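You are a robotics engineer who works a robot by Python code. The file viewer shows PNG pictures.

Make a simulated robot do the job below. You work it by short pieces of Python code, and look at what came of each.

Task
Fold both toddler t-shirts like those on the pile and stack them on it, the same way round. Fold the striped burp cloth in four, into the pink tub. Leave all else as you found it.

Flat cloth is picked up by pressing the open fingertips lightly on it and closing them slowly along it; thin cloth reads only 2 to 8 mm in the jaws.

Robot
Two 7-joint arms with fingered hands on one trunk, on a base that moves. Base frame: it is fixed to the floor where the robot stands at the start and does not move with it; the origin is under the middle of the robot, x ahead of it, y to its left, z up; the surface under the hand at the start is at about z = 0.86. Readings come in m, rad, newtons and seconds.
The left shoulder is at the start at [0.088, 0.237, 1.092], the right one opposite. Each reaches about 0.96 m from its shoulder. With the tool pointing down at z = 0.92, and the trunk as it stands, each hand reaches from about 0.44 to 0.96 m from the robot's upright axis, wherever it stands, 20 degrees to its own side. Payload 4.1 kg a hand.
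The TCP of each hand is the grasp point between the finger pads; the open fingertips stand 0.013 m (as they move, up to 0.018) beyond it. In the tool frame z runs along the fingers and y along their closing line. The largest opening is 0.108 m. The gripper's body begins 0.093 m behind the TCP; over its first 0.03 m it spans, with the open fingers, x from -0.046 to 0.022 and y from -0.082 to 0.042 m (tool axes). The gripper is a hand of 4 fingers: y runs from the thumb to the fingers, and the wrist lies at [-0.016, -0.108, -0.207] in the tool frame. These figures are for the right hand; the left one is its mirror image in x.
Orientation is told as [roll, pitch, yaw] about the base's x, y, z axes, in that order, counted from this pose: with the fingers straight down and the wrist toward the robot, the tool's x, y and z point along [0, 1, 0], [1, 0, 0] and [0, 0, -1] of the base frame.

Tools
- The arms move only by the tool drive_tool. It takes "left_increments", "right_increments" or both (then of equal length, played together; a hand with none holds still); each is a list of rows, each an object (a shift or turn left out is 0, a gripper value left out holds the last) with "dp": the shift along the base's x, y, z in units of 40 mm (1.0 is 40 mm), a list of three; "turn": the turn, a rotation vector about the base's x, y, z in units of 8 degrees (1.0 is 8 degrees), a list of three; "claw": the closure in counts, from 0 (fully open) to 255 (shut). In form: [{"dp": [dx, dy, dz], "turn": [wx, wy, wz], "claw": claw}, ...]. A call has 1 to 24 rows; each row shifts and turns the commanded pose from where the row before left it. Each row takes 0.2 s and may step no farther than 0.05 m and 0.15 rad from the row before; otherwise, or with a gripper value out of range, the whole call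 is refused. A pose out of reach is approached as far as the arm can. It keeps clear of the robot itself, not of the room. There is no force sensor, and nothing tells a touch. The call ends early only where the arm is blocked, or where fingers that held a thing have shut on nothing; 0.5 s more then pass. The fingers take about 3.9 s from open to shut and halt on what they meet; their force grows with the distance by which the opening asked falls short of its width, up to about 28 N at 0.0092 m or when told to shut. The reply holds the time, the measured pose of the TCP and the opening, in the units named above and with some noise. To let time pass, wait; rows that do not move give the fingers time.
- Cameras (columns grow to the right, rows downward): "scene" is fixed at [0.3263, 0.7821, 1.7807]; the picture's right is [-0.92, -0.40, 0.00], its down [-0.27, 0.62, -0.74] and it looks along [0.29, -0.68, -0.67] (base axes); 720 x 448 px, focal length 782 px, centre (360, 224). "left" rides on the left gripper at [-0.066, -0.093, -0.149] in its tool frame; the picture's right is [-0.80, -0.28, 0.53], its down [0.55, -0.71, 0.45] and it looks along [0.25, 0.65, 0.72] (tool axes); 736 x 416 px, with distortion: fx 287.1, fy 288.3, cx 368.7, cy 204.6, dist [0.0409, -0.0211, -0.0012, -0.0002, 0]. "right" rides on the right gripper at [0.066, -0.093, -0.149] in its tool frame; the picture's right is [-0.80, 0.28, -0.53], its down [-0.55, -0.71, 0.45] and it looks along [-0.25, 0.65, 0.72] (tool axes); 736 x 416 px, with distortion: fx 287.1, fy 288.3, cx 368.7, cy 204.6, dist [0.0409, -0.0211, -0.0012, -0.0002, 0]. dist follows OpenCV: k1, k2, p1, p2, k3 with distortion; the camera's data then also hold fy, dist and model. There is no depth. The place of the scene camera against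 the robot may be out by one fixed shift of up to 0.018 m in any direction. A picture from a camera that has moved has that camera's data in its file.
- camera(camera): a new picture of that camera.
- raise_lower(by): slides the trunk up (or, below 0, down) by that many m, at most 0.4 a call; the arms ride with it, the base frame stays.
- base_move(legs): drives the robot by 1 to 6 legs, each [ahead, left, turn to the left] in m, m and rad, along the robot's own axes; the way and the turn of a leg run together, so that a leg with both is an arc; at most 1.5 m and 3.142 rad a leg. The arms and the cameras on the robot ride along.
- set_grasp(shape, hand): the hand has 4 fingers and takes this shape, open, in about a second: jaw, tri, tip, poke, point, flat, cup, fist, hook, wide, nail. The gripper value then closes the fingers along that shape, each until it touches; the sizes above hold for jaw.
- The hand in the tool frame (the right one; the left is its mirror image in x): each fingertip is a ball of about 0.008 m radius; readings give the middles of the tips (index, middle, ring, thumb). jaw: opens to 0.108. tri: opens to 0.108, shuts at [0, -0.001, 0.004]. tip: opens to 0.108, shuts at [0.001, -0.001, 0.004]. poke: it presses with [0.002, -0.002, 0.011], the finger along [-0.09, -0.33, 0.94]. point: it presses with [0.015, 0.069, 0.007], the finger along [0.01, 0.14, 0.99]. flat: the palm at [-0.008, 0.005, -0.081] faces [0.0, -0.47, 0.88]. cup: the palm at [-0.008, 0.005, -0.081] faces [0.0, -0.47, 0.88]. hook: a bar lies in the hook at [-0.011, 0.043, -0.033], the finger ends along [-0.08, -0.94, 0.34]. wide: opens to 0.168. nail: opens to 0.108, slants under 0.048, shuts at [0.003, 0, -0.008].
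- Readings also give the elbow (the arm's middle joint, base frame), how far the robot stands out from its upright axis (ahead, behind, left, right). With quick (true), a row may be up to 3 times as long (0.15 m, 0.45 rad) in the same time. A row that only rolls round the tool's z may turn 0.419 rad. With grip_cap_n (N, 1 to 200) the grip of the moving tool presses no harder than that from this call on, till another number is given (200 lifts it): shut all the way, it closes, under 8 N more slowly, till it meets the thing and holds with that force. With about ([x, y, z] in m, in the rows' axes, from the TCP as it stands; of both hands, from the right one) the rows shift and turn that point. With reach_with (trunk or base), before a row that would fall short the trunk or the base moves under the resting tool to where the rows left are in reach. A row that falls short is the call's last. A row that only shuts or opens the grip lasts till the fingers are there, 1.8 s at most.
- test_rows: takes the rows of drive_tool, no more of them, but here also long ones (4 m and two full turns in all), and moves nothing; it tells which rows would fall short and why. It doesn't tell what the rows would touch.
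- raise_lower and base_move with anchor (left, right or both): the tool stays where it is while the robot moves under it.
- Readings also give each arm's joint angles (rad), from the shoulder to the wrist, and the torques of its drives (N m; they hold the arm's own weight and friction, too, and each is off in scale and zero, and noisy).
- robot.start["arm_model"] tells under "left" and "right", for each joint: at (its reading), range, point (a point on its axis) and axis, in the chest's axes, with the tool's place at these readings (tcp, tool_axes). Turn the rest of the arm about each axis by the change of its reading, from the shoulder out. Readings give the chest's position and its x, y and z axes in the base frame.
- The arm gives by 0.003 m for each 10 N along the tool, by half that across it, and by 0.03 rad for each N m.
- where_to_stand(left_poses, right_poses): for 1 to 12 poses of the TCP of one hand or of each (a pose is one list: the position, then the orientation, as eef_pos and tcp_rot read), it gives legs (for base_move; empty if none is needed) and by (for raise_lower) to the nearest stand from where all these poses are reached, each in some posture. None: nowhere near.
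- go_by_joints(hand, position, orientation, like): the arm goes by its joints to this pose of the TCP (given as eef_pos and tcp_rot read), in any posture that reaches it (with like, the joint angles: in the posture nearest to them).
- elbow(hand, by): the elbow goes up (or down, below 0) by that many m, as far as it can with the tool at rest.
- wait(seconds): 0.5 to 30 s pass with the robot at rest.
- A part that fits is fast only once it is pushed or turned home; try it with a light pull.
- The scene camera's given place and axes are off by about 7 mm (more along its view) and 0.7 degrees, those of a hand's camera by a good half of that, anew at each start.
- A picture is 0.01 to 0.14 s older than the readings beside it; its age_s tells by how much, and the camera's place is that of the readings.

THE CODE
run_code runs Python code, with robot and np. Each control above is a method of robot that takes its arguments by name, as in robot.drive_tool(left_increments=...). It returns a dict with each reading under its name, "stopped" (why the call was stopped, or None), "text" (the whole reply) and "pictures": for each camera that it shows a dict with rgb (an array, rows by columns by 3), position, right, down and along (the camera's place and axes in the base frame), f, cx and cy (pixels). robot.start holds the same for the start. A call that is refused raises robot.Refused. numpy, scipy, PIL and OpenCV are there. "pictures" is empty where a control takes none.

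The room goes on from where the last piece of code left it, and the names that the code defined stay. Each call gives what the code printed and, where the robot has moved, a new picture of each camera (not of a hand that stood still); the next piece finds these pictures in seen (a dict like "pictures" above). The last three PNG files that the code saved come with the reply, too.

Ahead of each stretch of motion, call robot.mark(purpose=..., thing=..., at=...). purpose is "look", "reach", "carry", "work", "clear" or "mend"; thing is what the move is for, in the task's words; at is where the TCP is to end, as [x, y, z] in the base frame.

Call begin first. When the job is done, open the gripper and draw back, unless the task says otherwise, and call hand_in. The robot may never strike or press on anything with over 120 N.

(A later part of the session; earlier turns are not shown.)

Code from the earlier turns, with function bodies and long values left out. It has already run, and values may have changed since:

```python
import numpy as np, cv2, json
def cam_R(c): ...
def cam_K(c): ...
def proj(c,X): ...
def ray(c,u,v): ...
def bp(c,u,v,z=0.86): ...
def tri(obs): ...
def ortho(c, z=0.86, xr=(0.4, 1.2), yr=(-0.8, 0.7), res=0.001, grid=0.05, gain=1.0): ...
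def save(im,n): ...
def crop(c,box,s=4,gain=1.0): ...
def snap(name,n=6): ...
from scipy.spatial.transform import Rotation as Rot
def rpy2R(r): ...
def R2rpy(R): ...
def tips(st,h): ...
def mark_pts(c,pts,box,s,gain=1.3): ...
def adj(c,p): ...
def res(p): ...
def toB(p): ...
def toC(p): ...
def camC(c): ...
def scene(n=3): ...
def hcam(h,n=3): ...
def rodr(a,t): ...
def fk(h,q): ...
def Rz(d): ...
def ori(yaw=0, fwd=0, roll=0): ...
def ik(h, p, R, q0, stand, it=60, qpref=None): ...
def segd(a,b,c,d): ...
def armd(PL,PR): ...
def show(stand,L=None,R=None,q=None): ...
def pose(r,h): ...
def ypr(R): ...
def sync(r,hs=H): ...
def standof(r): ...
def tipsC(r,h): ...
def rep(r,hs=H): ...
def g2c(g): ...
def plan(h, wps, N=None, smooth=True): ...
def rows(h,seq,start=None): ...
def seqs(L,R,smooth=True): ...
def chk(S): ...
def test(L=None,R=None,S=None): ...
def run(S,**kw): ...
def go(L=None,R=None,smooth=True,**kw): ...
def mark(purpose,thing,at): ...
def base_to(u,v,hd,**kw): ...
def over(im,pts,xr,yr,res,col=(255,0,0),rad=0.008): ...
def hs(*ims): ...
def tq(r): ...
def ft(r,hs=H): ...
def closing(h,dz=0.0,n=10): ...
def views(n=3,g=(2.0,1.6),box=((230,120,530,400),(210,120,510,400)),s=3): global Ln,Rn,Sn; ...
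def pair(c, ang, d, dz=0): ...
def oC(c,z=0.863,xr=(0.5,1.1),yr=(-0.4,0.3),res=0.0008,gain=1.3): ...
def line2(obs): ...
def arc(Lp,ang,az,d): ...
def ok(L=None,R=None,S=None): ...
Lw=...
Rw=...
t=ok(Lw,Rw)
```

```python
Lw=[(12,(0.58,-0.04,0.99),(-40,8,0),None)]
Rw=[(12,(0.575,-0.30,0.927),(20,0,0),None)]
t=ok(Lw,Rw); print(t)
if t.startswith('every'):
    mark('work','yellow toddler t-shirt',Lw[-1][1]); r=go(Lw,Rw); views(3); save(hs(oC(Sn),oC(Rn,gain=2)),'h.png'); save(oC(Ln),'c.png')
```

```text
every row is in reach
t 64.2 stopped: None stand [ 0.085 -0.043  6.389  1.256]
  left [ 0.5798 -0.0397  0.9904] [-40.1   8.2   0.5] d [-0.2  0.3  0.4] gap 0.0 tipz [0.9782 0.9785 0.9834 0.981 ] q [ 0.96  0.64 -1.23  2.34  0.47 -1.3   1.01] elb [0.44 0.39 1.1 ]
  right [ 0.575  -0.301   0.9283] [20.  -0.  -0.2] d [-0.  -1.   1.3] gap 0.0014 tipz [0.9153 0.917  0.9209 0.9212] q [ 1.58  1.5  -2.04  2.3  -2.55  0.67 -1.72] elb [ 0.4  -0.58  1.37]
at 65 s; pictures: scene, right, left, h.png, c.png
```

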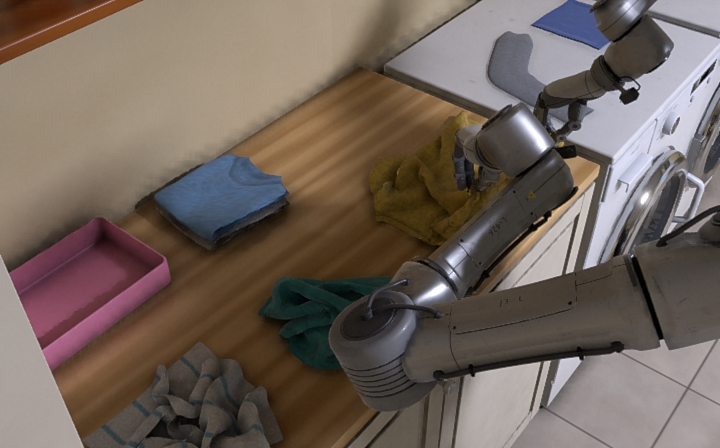

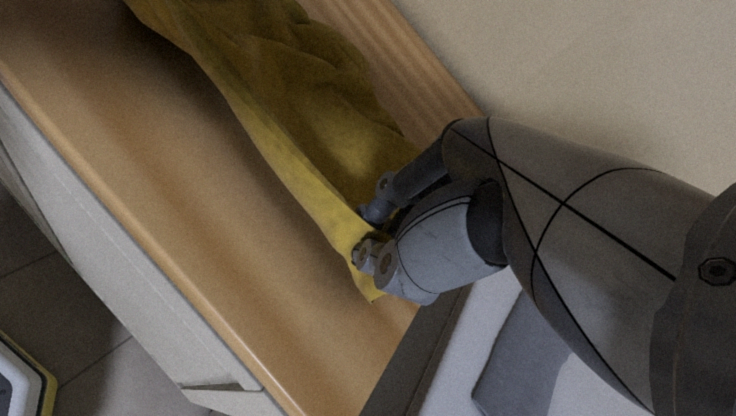

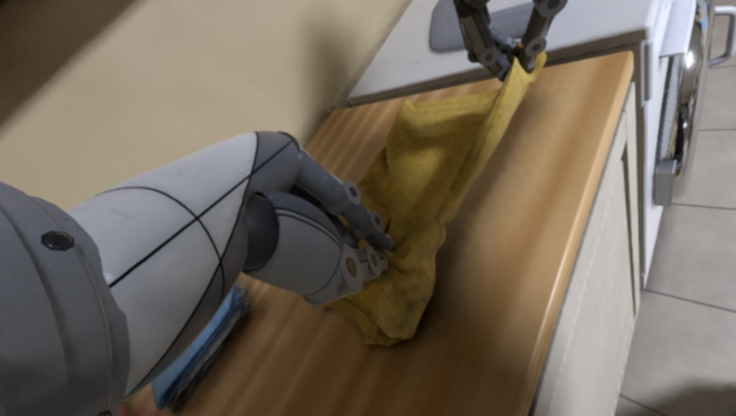

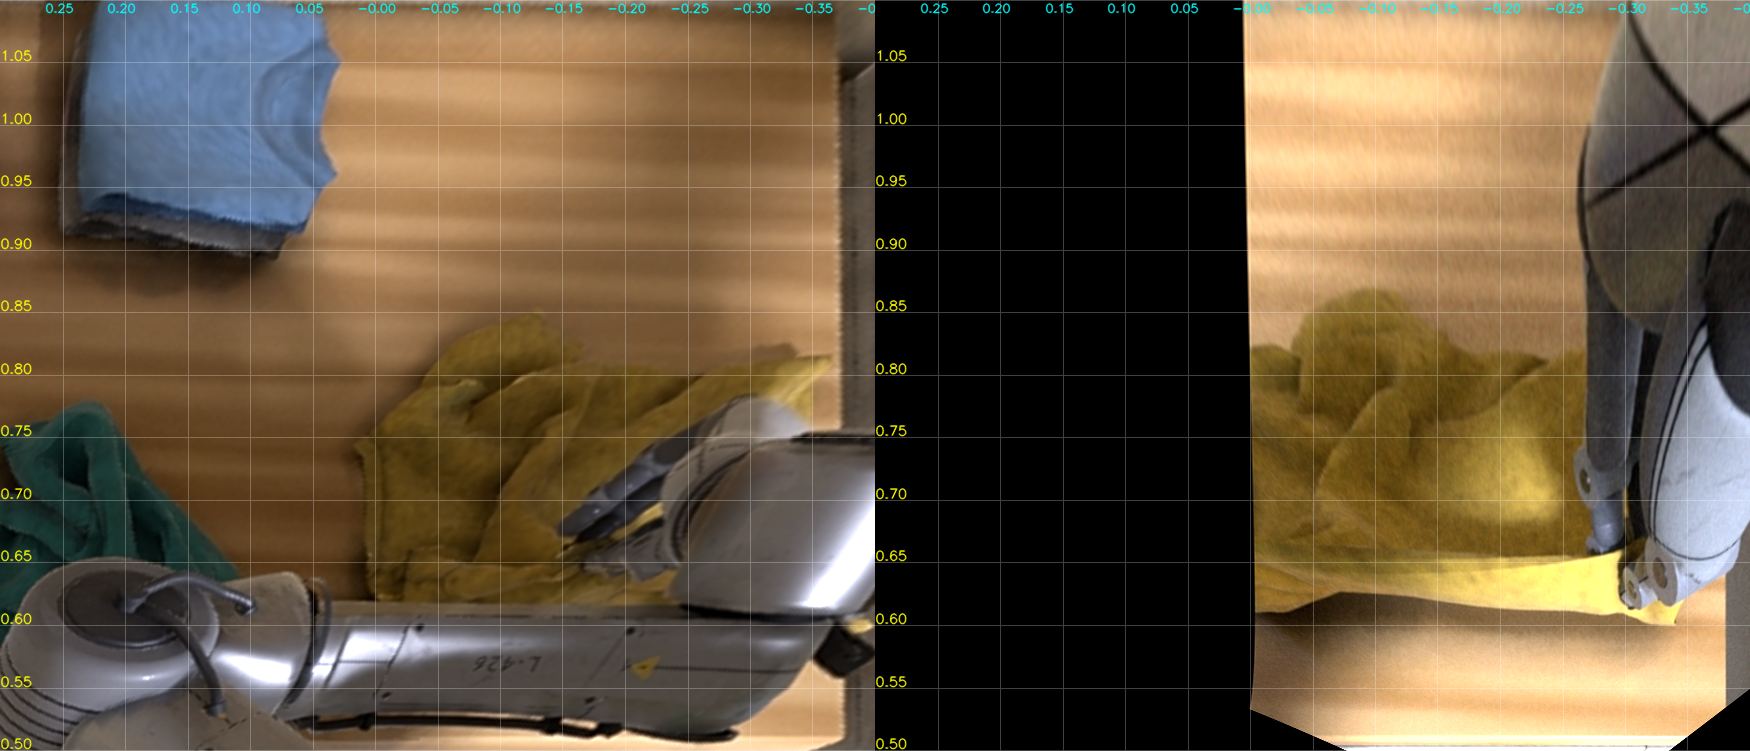

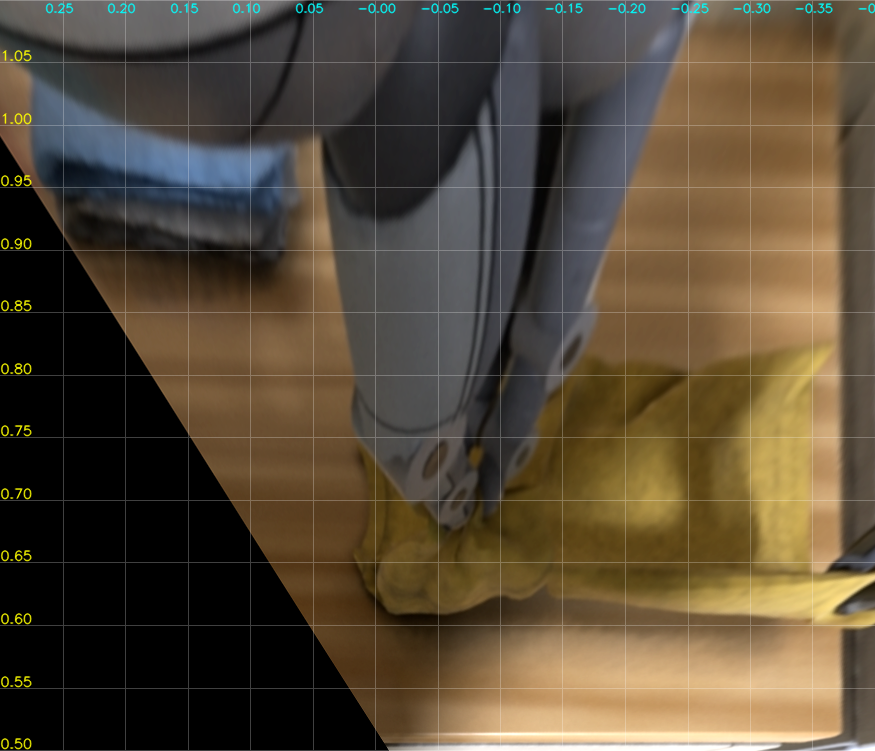

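```python
def Rv(d): return Rot.from_euler('y',d,degrees=True).as_matrix()   # +d: fingers point toward the robot
Lw=[(5,(0.64,-0.045,0.98),Rv(5)@ori(-40,0,0),None),(10,(0.705,-0.052,0.935),Rv(17)@ori(-40,0,0),None),(14,(0.732,-0.055,0.888),Rv(25)@ori(-40,0,0),None)]
Rw=[(5,(0.602,-0.303,0.923),(15,-12,0),None),(10,(0.632,-0.306,0.907),(8,-25,0),None),(14,(0.647,-0.308,0.887),(3,-33,0),None)]
t=ok(Lw,Rw); print(t)
if t.startswith('every'):
    mark('work','yellow toddler t-shirt',Lw[-1][1]); r=go(Lw,Rw); views(3); save(hs(oC(Sn,gain=1.6),oC(Rn,gain=2.2)),'h.png'); save(oC(Ln,gain=1.7),'c.png')
```

```text
every row is in reach
t 68.4 stopped: None stand [ 0.085 -0.043  6.389  1.255]
  left [ 0.7321 -0.0551  0.8886] [-43.  -18.9 -16.3] d [ 0.1 -0.1  0.6] gap 0.0 tipz [0.8758 0.8702 0.8723 0.8806] q [ 1.19  0.34 -1.17  1.33  1.34 -1.16  0.41] elb [0.5  0.27 1.14]
  right [ 0.6471 -0.308   0.8879] [  3.3 -33.3  -0. ] d [0.1 0.  0.9] gap 0.001 tipz [0.8687 0.8725 0.8779 0.8791] q [ 1.54  1.18 -2.08  1.61 -1.38  0.8  -2.48] elb [ 0.49 -0.51  1.34]
at 69 s; pictures: scene, right, left, h.png, c.png
```

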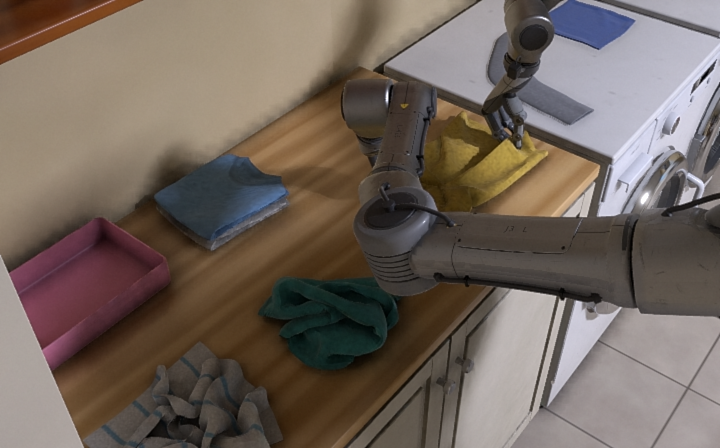

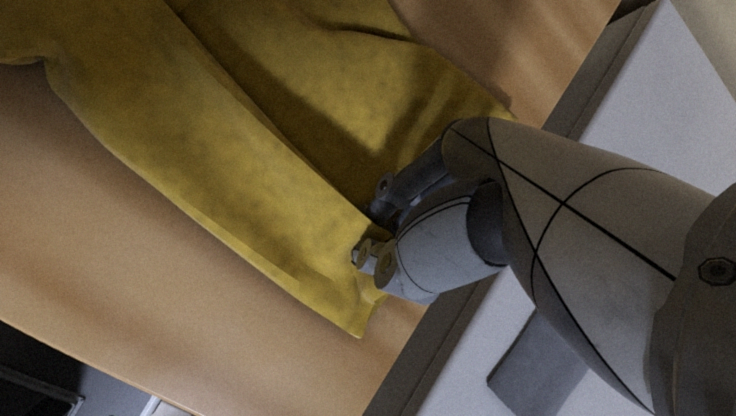

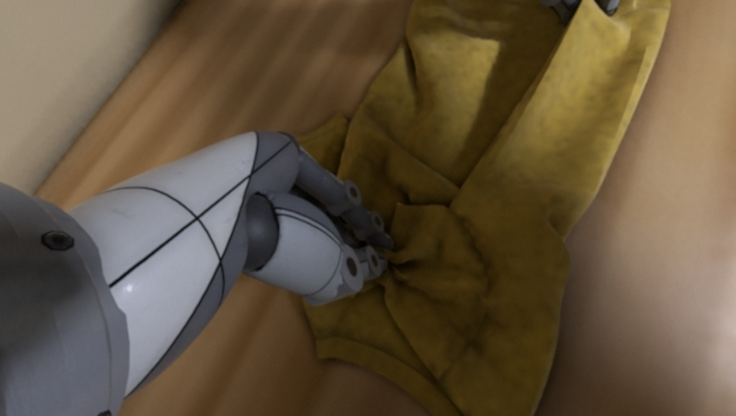

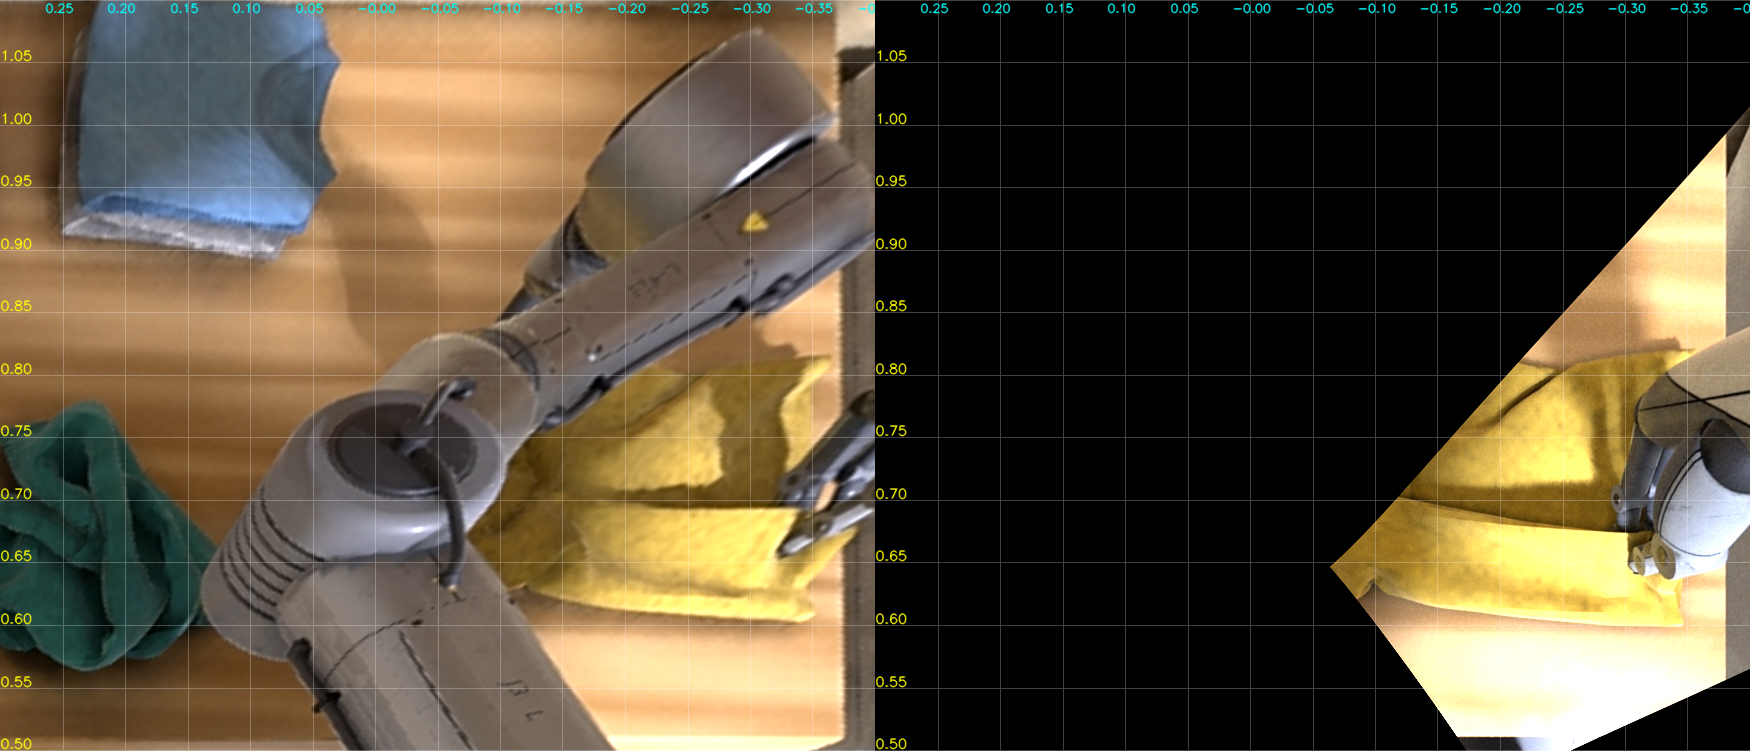

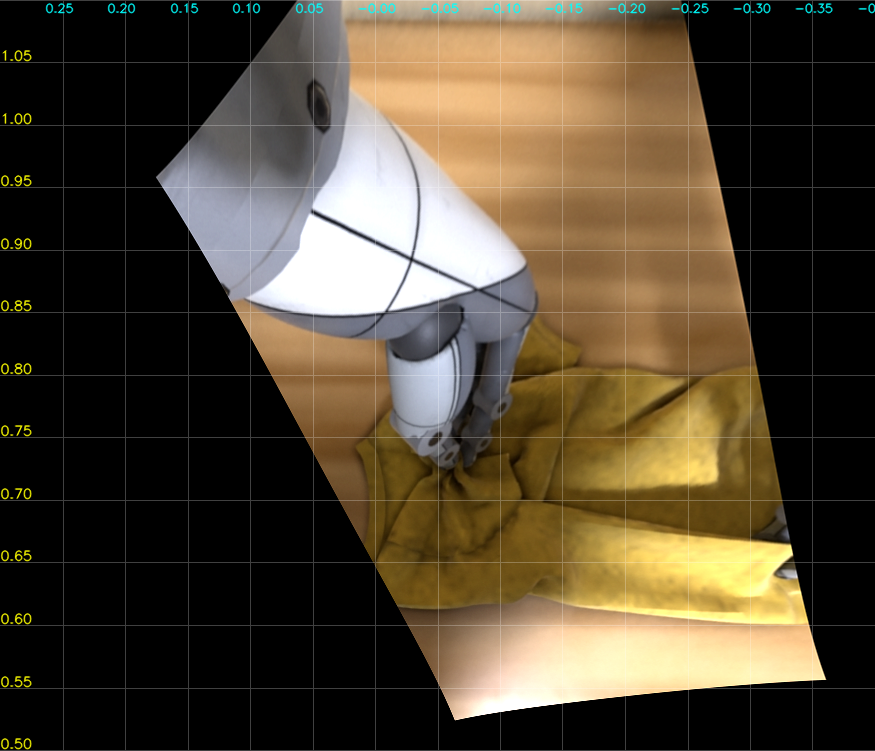

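```python
Lw=[(5,(0.734,-0.055,0.890),None,0.025),(9,(0.742,-0.05,0.915),None,0.045),(17,(0.76,0.05,1.02),(-35,5,0),0.06)]
Rw=[(5,(0.650,-0.308,0.892),None,0.025),(9,(0.672,-0.308,0.915),None,0.04),(17,(0.76,-0.32,1.0),(10,0,0),0.06)]
t=ok(Lw,Rw); print(t)
if t.startswith('every'):
    mark('clear','yellow toddler t-shirt',Lw[-1][1]); r=go(Lw,Rw); views(4)
    def oY(c,g,z=0.866): return ortho(c,z,(0.52,0.98),(-0.4,0.12),0.0006,gain=g)
    save(hs(oY(Ln,1.7),oY(Rn,2.3)),'h.png'); save(oY(Sn,1.6),'c.png')
```

```text
every row is in reach
t 73.1 stopped: None stand [ 0.085 -0.043  6.389  1.256]
  left [0.76   0.0497 1.0201] [-35.3   5.2   0.4] d [-0.  -0.3  0.1] gap 0.0589 tipz [1.0118 1.0111 1.0157 1.0055] q [ 1.12  0.74 -1.09  1.88  0.88 -1.04  0.68] elb [0.46 0.41 1.17]
  right [ 0.7597 -0.3207  1.0014] [ 9.9 -0.1  0.1] d [-0.3 -0.7  1.4] gap 0.0602 tipz [0.9892 0.9899 0.9924 0.9903] q [ 1.71  1.36 -2.02  1.72 -1.82  0.55 -2.28] elb [ 0.44 -0.54  1.39]
at 73 s; pictures: scene, right, left, h.png, c.png
```

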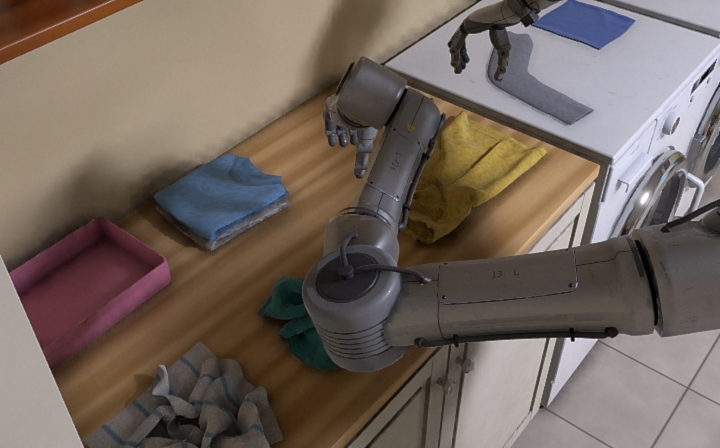

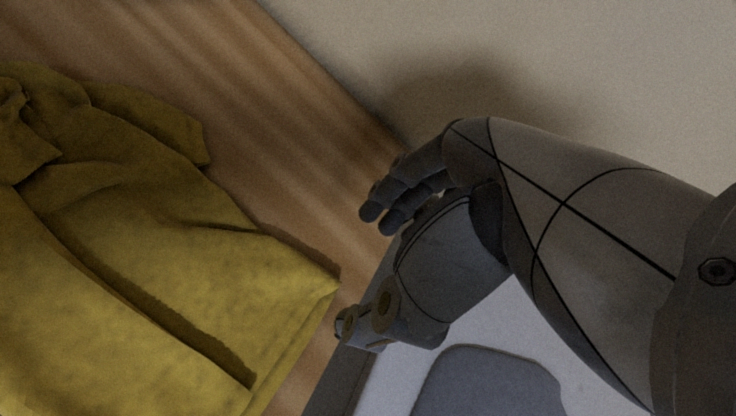

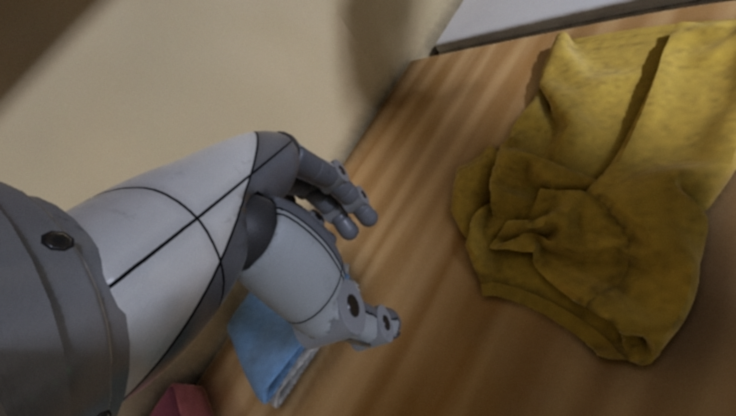

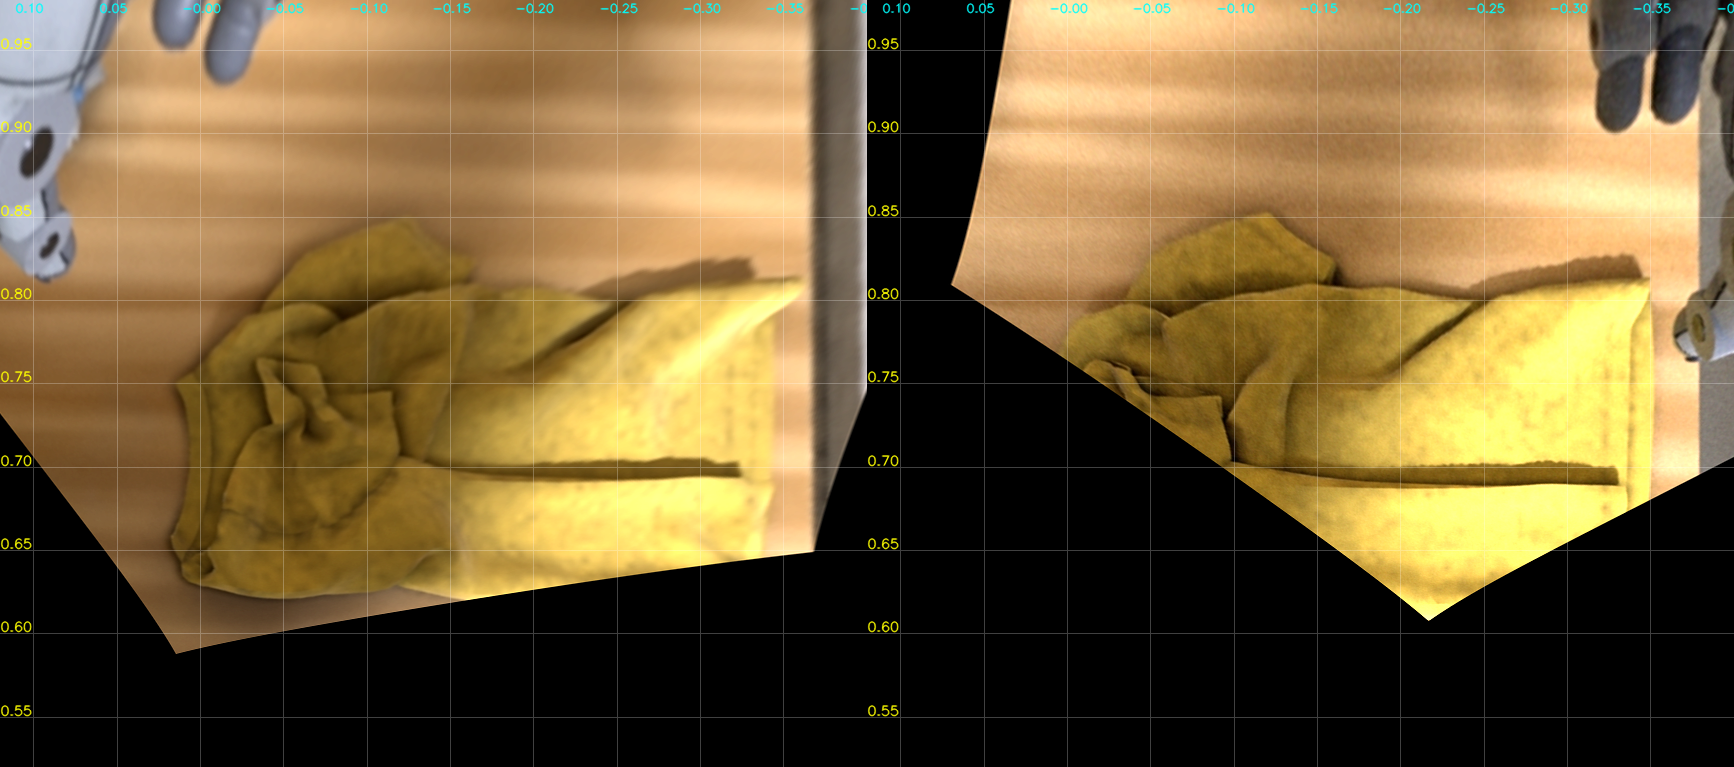

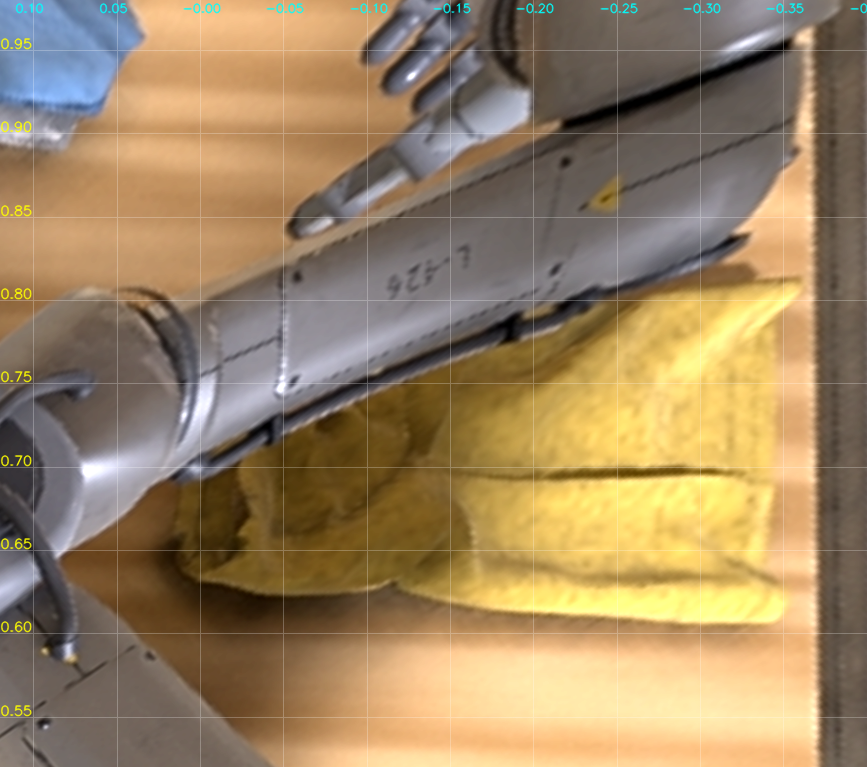

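```python
print('hem corner',tri([(Ln,563,32),(Rn,339,283),(Sn,465,111.5)]))
print('flap corner',tri([(Rn,250,391),(Ln,670,37)]))
print('sleeve tip',tri([(Rn,201,122),(Ln,456,169)]))
print('sleeve low',tri([(Rn,210,163),(Ln,497,148)]))
save(crop(Rn,(150,150,400,416),4,2.6),'a.png'); save(crop(Ln,(430,0,736,380),3,2.0),'b.png')
for uv in [(255,232),(300,256),(330,275)]: print(np.round(bp(Rn,*uv,0.875),3))
```

```text
hem corner (array([ 0.80065071, -0.34469896,  0.87816741]), [array([ 0. , -0.6]), array([-1.4,  2.9]), array([-1.4, -0.5])])
flap corner (array([ 0.6922168 , -0.33356545,  0.85591012]), [array([ 1.7, -2.9]), array([ 2.7, -0.3])])
sleeve tip (array([ 0.85073748, -0.12119206,  0.86831822]), [array([-0.7,  0.8]), array([-0.8, -0.4])])
sleeve low (array([ 0.81724658, -0.16263053,  0.86590049]), [array([-3.1,  3.1]), array([-3.4, -1.3])])
[ 0.79  -0.245  0.875]
[ 0.801 -0.294  0.875]
[ 0.806 -0.332  0.875]
at 73 s; pictures: a.png, b.png
```

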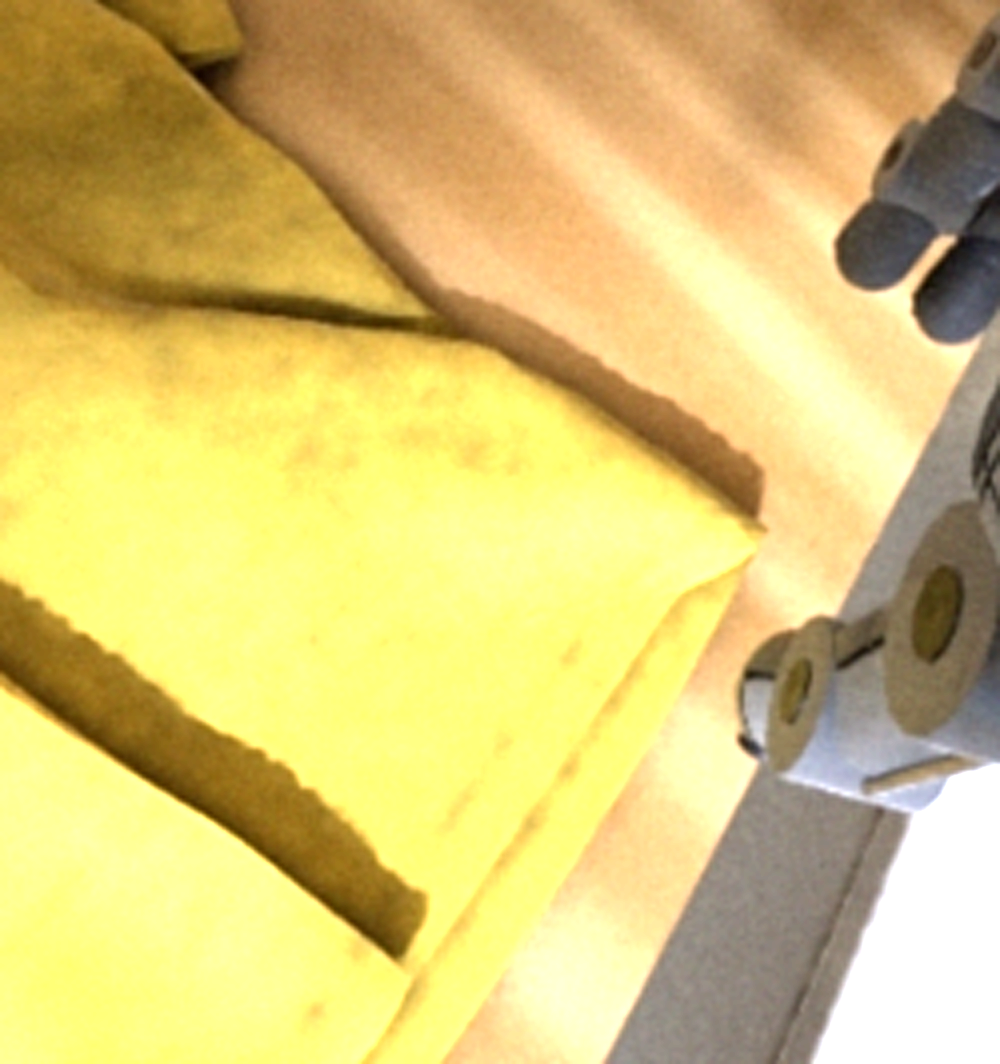

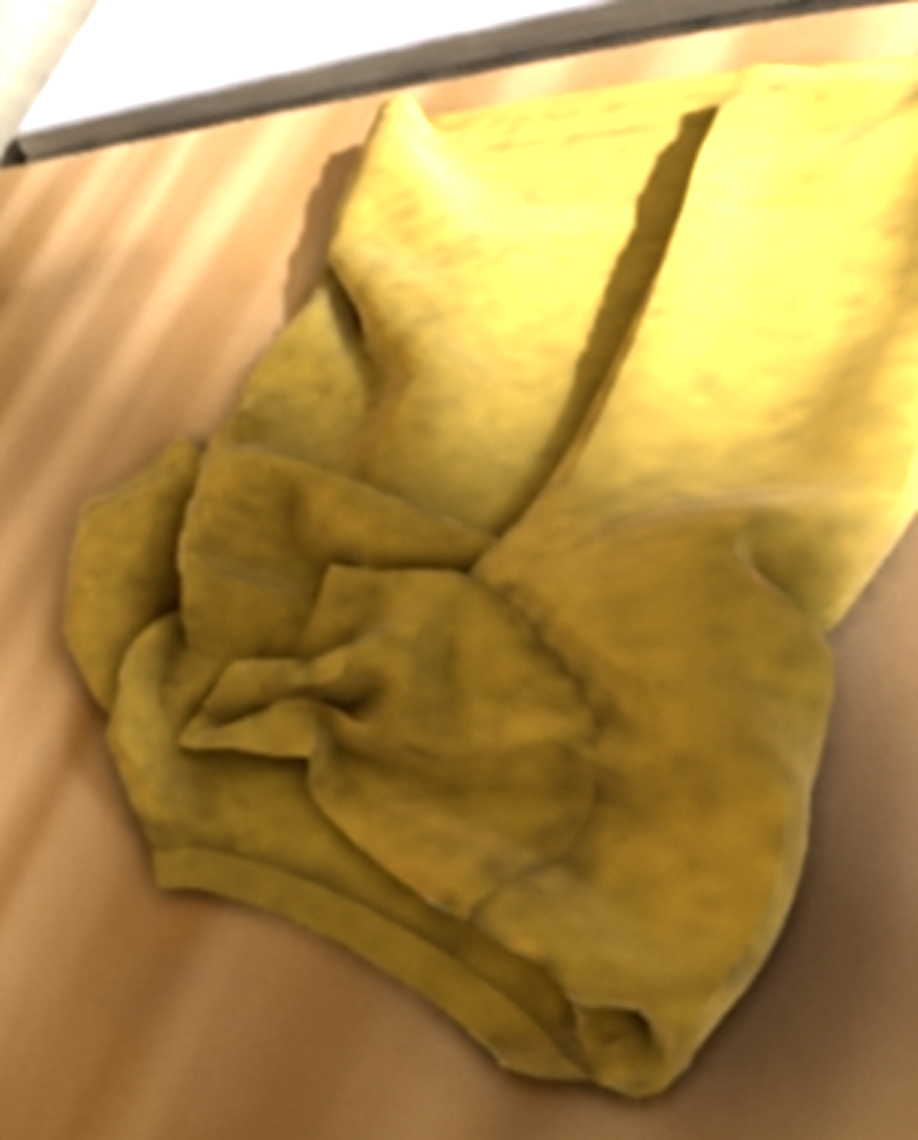

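```python
Lw=[(9,(0.703,-0.008,0.91),(-5,0,0),0.06),(14,(0.702,-0.012,0.8715),(-3,0,0),None)]
Rw=[(9,(0.805,-0.318,0.915),(8,-25,0),0.04),(14,(0.803,-0.318,0.884),None,None)]
t=ok(Lw,Rw); print(t)
if t.startswith('every'):
    mark('reach','yellow toddler t-shirt',Rw[-1][1]); r=go(Lw,Rw)
    r=go(None,[(6,(0.782,-0.320,0.878),None,0.013),(7,(0.780,-0.320,0.877),None,0.0),(10,None,None,0.0)],smooth=False); ft(r); views(3,g=(2.4,1.8))
```

```text
every row is in reach
t 76.3 stopped: None stand [ 0.085 -0.043  6.389  1.256]
  left [ 0.7018 -0.0127  0.8741] [-3.1  0.5  0.1] d [-0.2 -0.7  2.6] gap 0.059 tipz [0.8627 0.8619 0.8664 0.8626] q [ 0.93  0.43 -1.26  1.8   0.35 -1.43  1.36] elb [0.45 0.32 1.06]
  right [ 0.8022 -0.3182  0.8851] [  7.7 -24.9  -0.2] d [-0.8 -0.2  1.1] gap 0.041 tipz [0.8614 0.862  0.8641 0.8867] q [ 1.43  1.   -1.94  1.09 -1.18  0.81 -2.91] elb [ 0.53 -0.46  1.29]
t 78.8 stopped: None stand [ 0.085 -0.043  6.389  1.256]
  right [ 0.7794 -0.3208  0.878 ] [  7.7 -24.9  -0.1] d [-0.6 -0.8  1. ] gap 0.0 tipz [0.8637 0.8635 0.8705 0.8699] q [ 1.43  1.04 -1.96  1.18 -1.23  0.77 -2.84] elb [ 0.52 -0.47  1.29]
  tips left [[-0.0088, 0.0385, 0.0041], [0.0101, 0.0384, 0.0046], [0.0281, 0.0381, 0.0001], [0.0038, -0.038, 0.0016]]
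  tips right [[0.0103, 0.0038, 0.0052], [-0.0091, 0.0031, 0.0057], [-0.0273, -0.0009, -0.0001], [0.0015, -0.0102, 0.0049]]
at 79 s; pictures: scene, right, left, h.png
```

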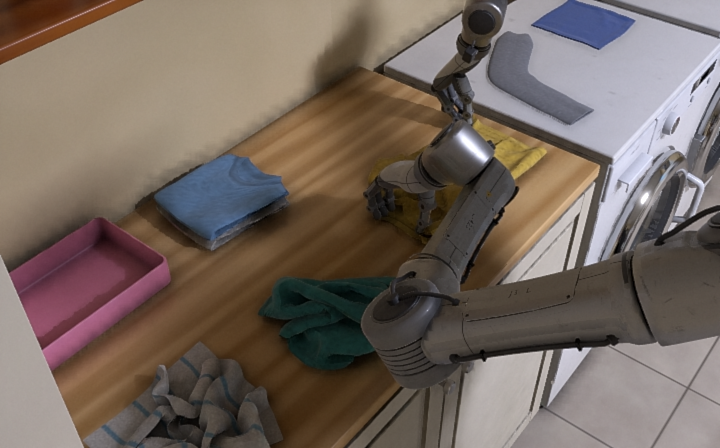

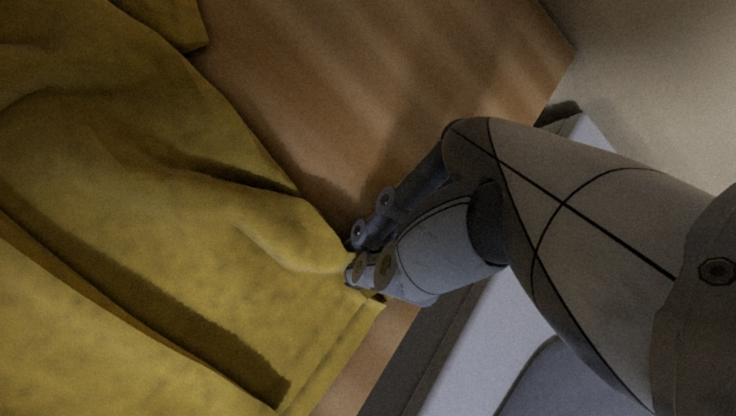

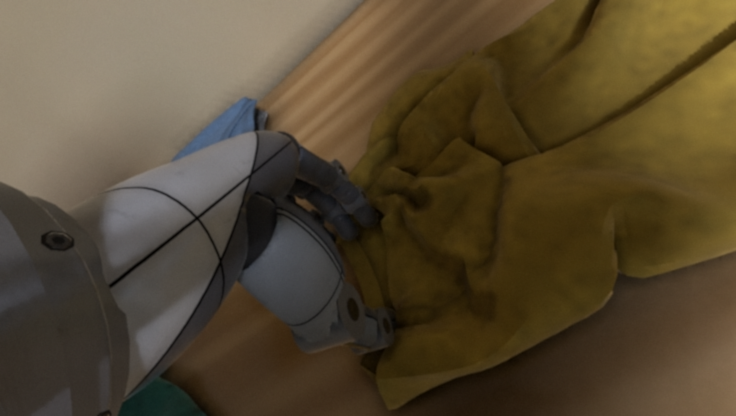

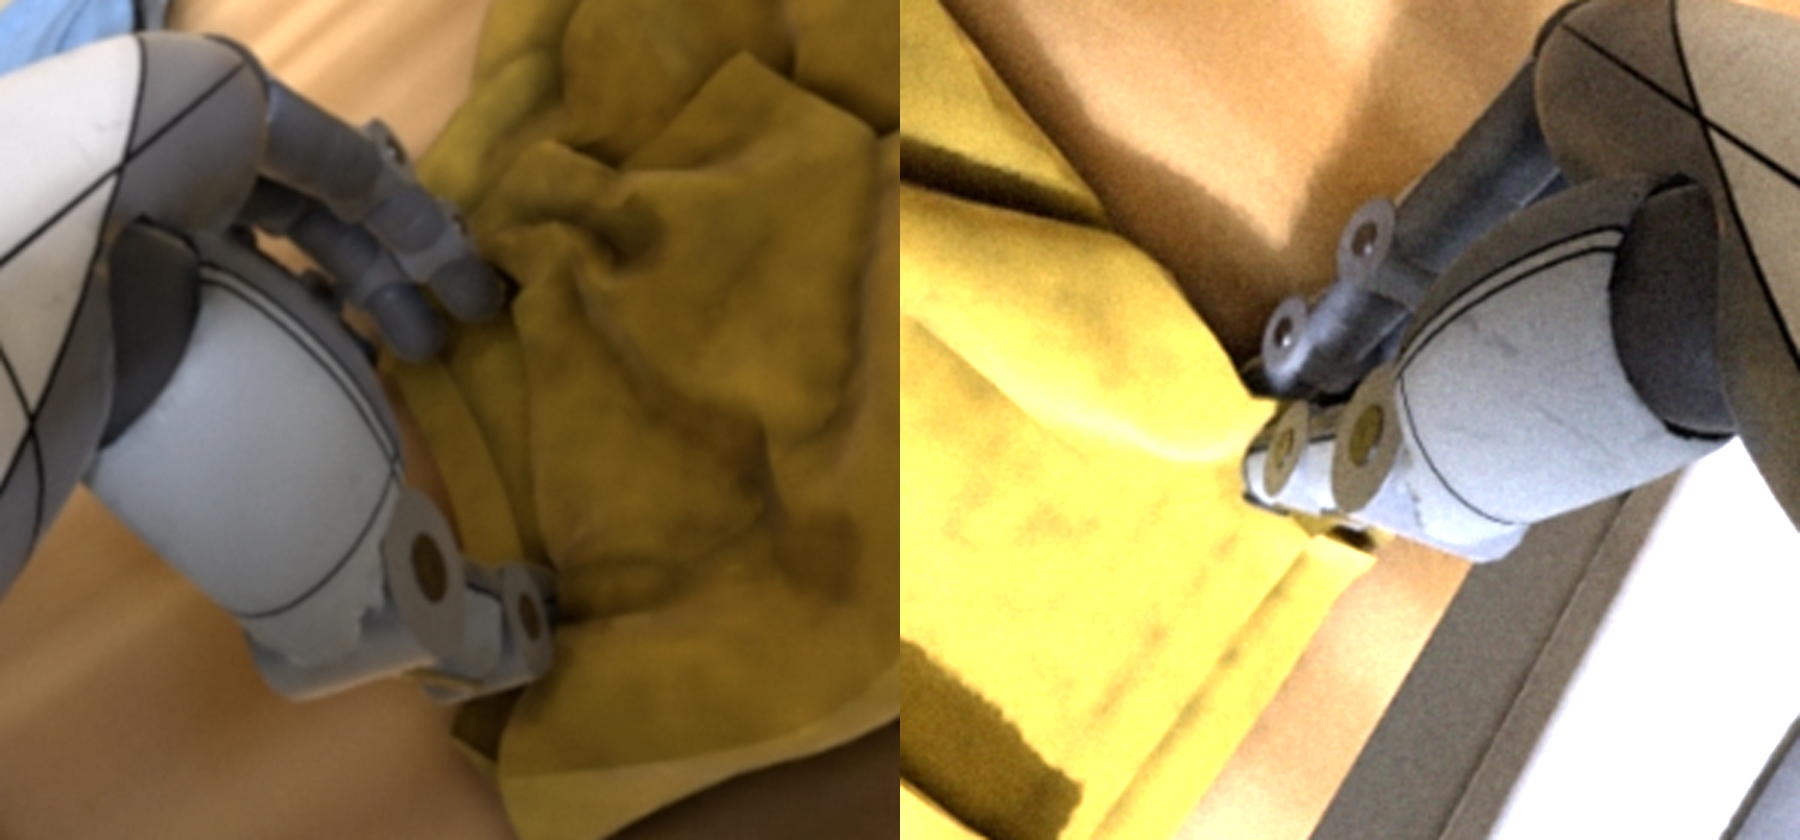

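```python
views(8,g=(2.4,1.8))
save(crop(Rn,(300,200,420,330),9,2.2),'h.png'); save(crop(Sn,(425,85,505,150),12,1.6),'a.png')
```

```text
at 79 s; pictures: h.png, a.png
```

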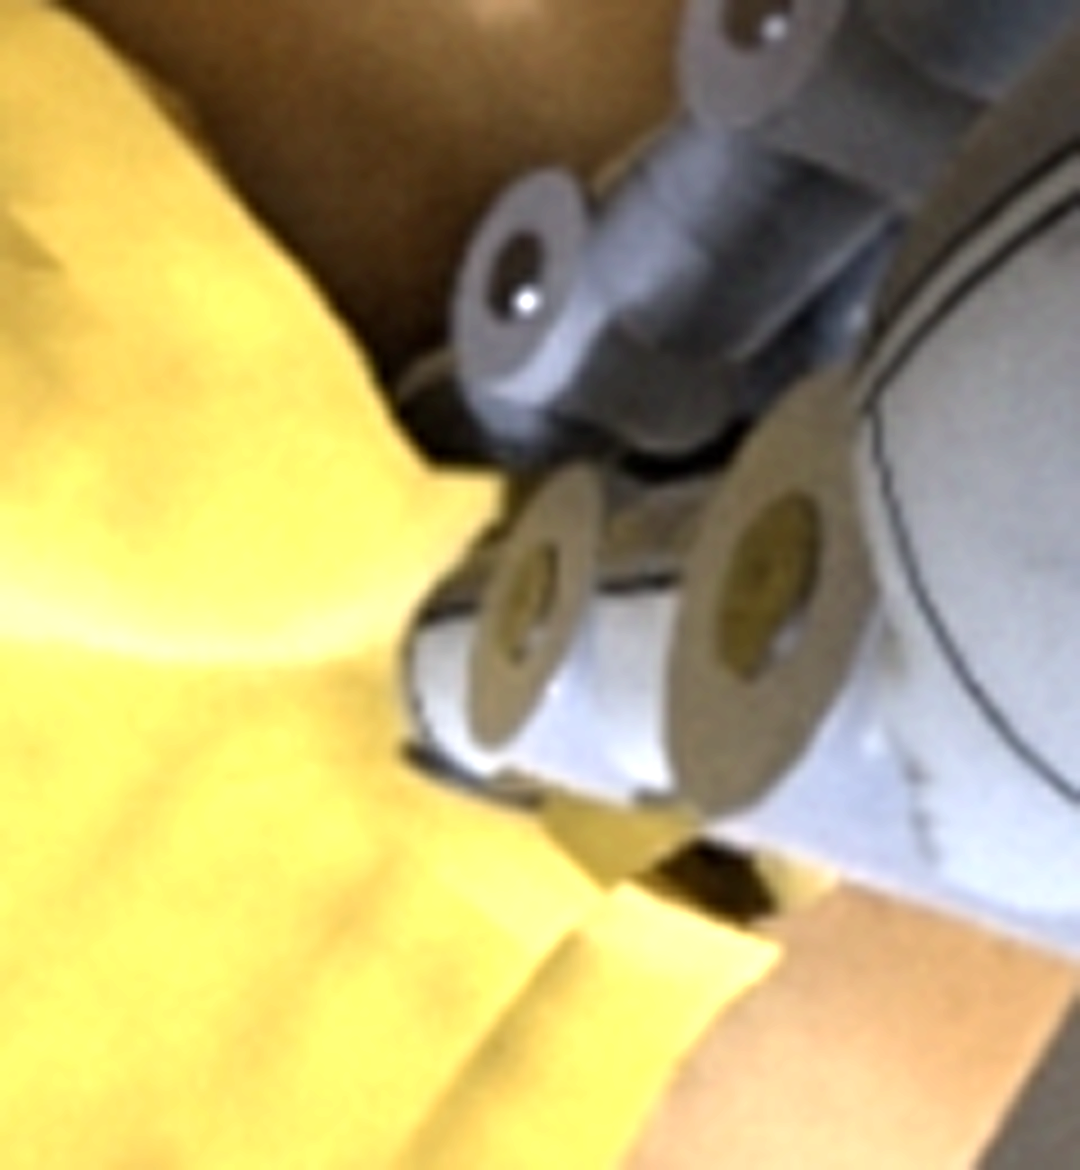

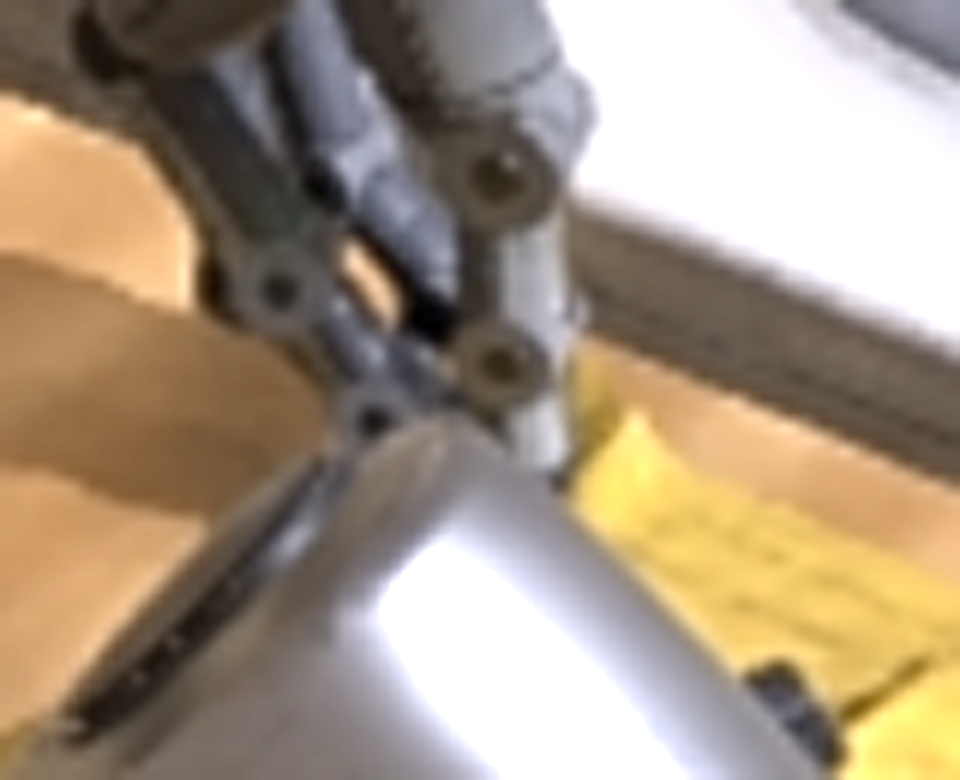

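```python
mark('work','yellow toddler t-shirt',(0.705,0.035,0.8715))
Lw=[(8,(0.705,0.035,0.8715),None,None),(9,None,None,None),(13,(0.71,0.04,0.91),(-10,0,0),None),(20,(0.79,0.04,0.98),(-35,3,0),0.055)]
Rw=[(8,(0.797,-0.322,0.882),(8,-20,0),None)]
r=go(Lw,Rw); views(4); save(hs(oY(Ln,1.7),oY(Rn,2.3)),'h.png')
```

```text
t 83.7 stopped: None stand [ 0.085 -0.043  6.389  1.254]
  left [0.7906 0.0395 0.9805] [-35.4   3.    0.3] d [ 0.6 -0.5  0.5] gap 0.0558 tipz [0.9701 0.9697 0.9749 0.9682] q [ 1.16  0.66 -1.17  1.71  0.92 -0.97  0.62] elb [0.47 0.38 1.17]
  right [ 0.7968 -0.3229  0.883 ] [  7.9 -20.1  -0.2] d [-0.2 -0.9  1. ] gap 0.0 tipz [0.8694 0.8677 0.8755 0.8737] q [ 1.46  1.05 -1.99  1.2  -1.25  0.69 -2.83] elb [ 0.52 -0.48  1.3 ]
at 84 s; pictures: scene, right, left, h.png
```

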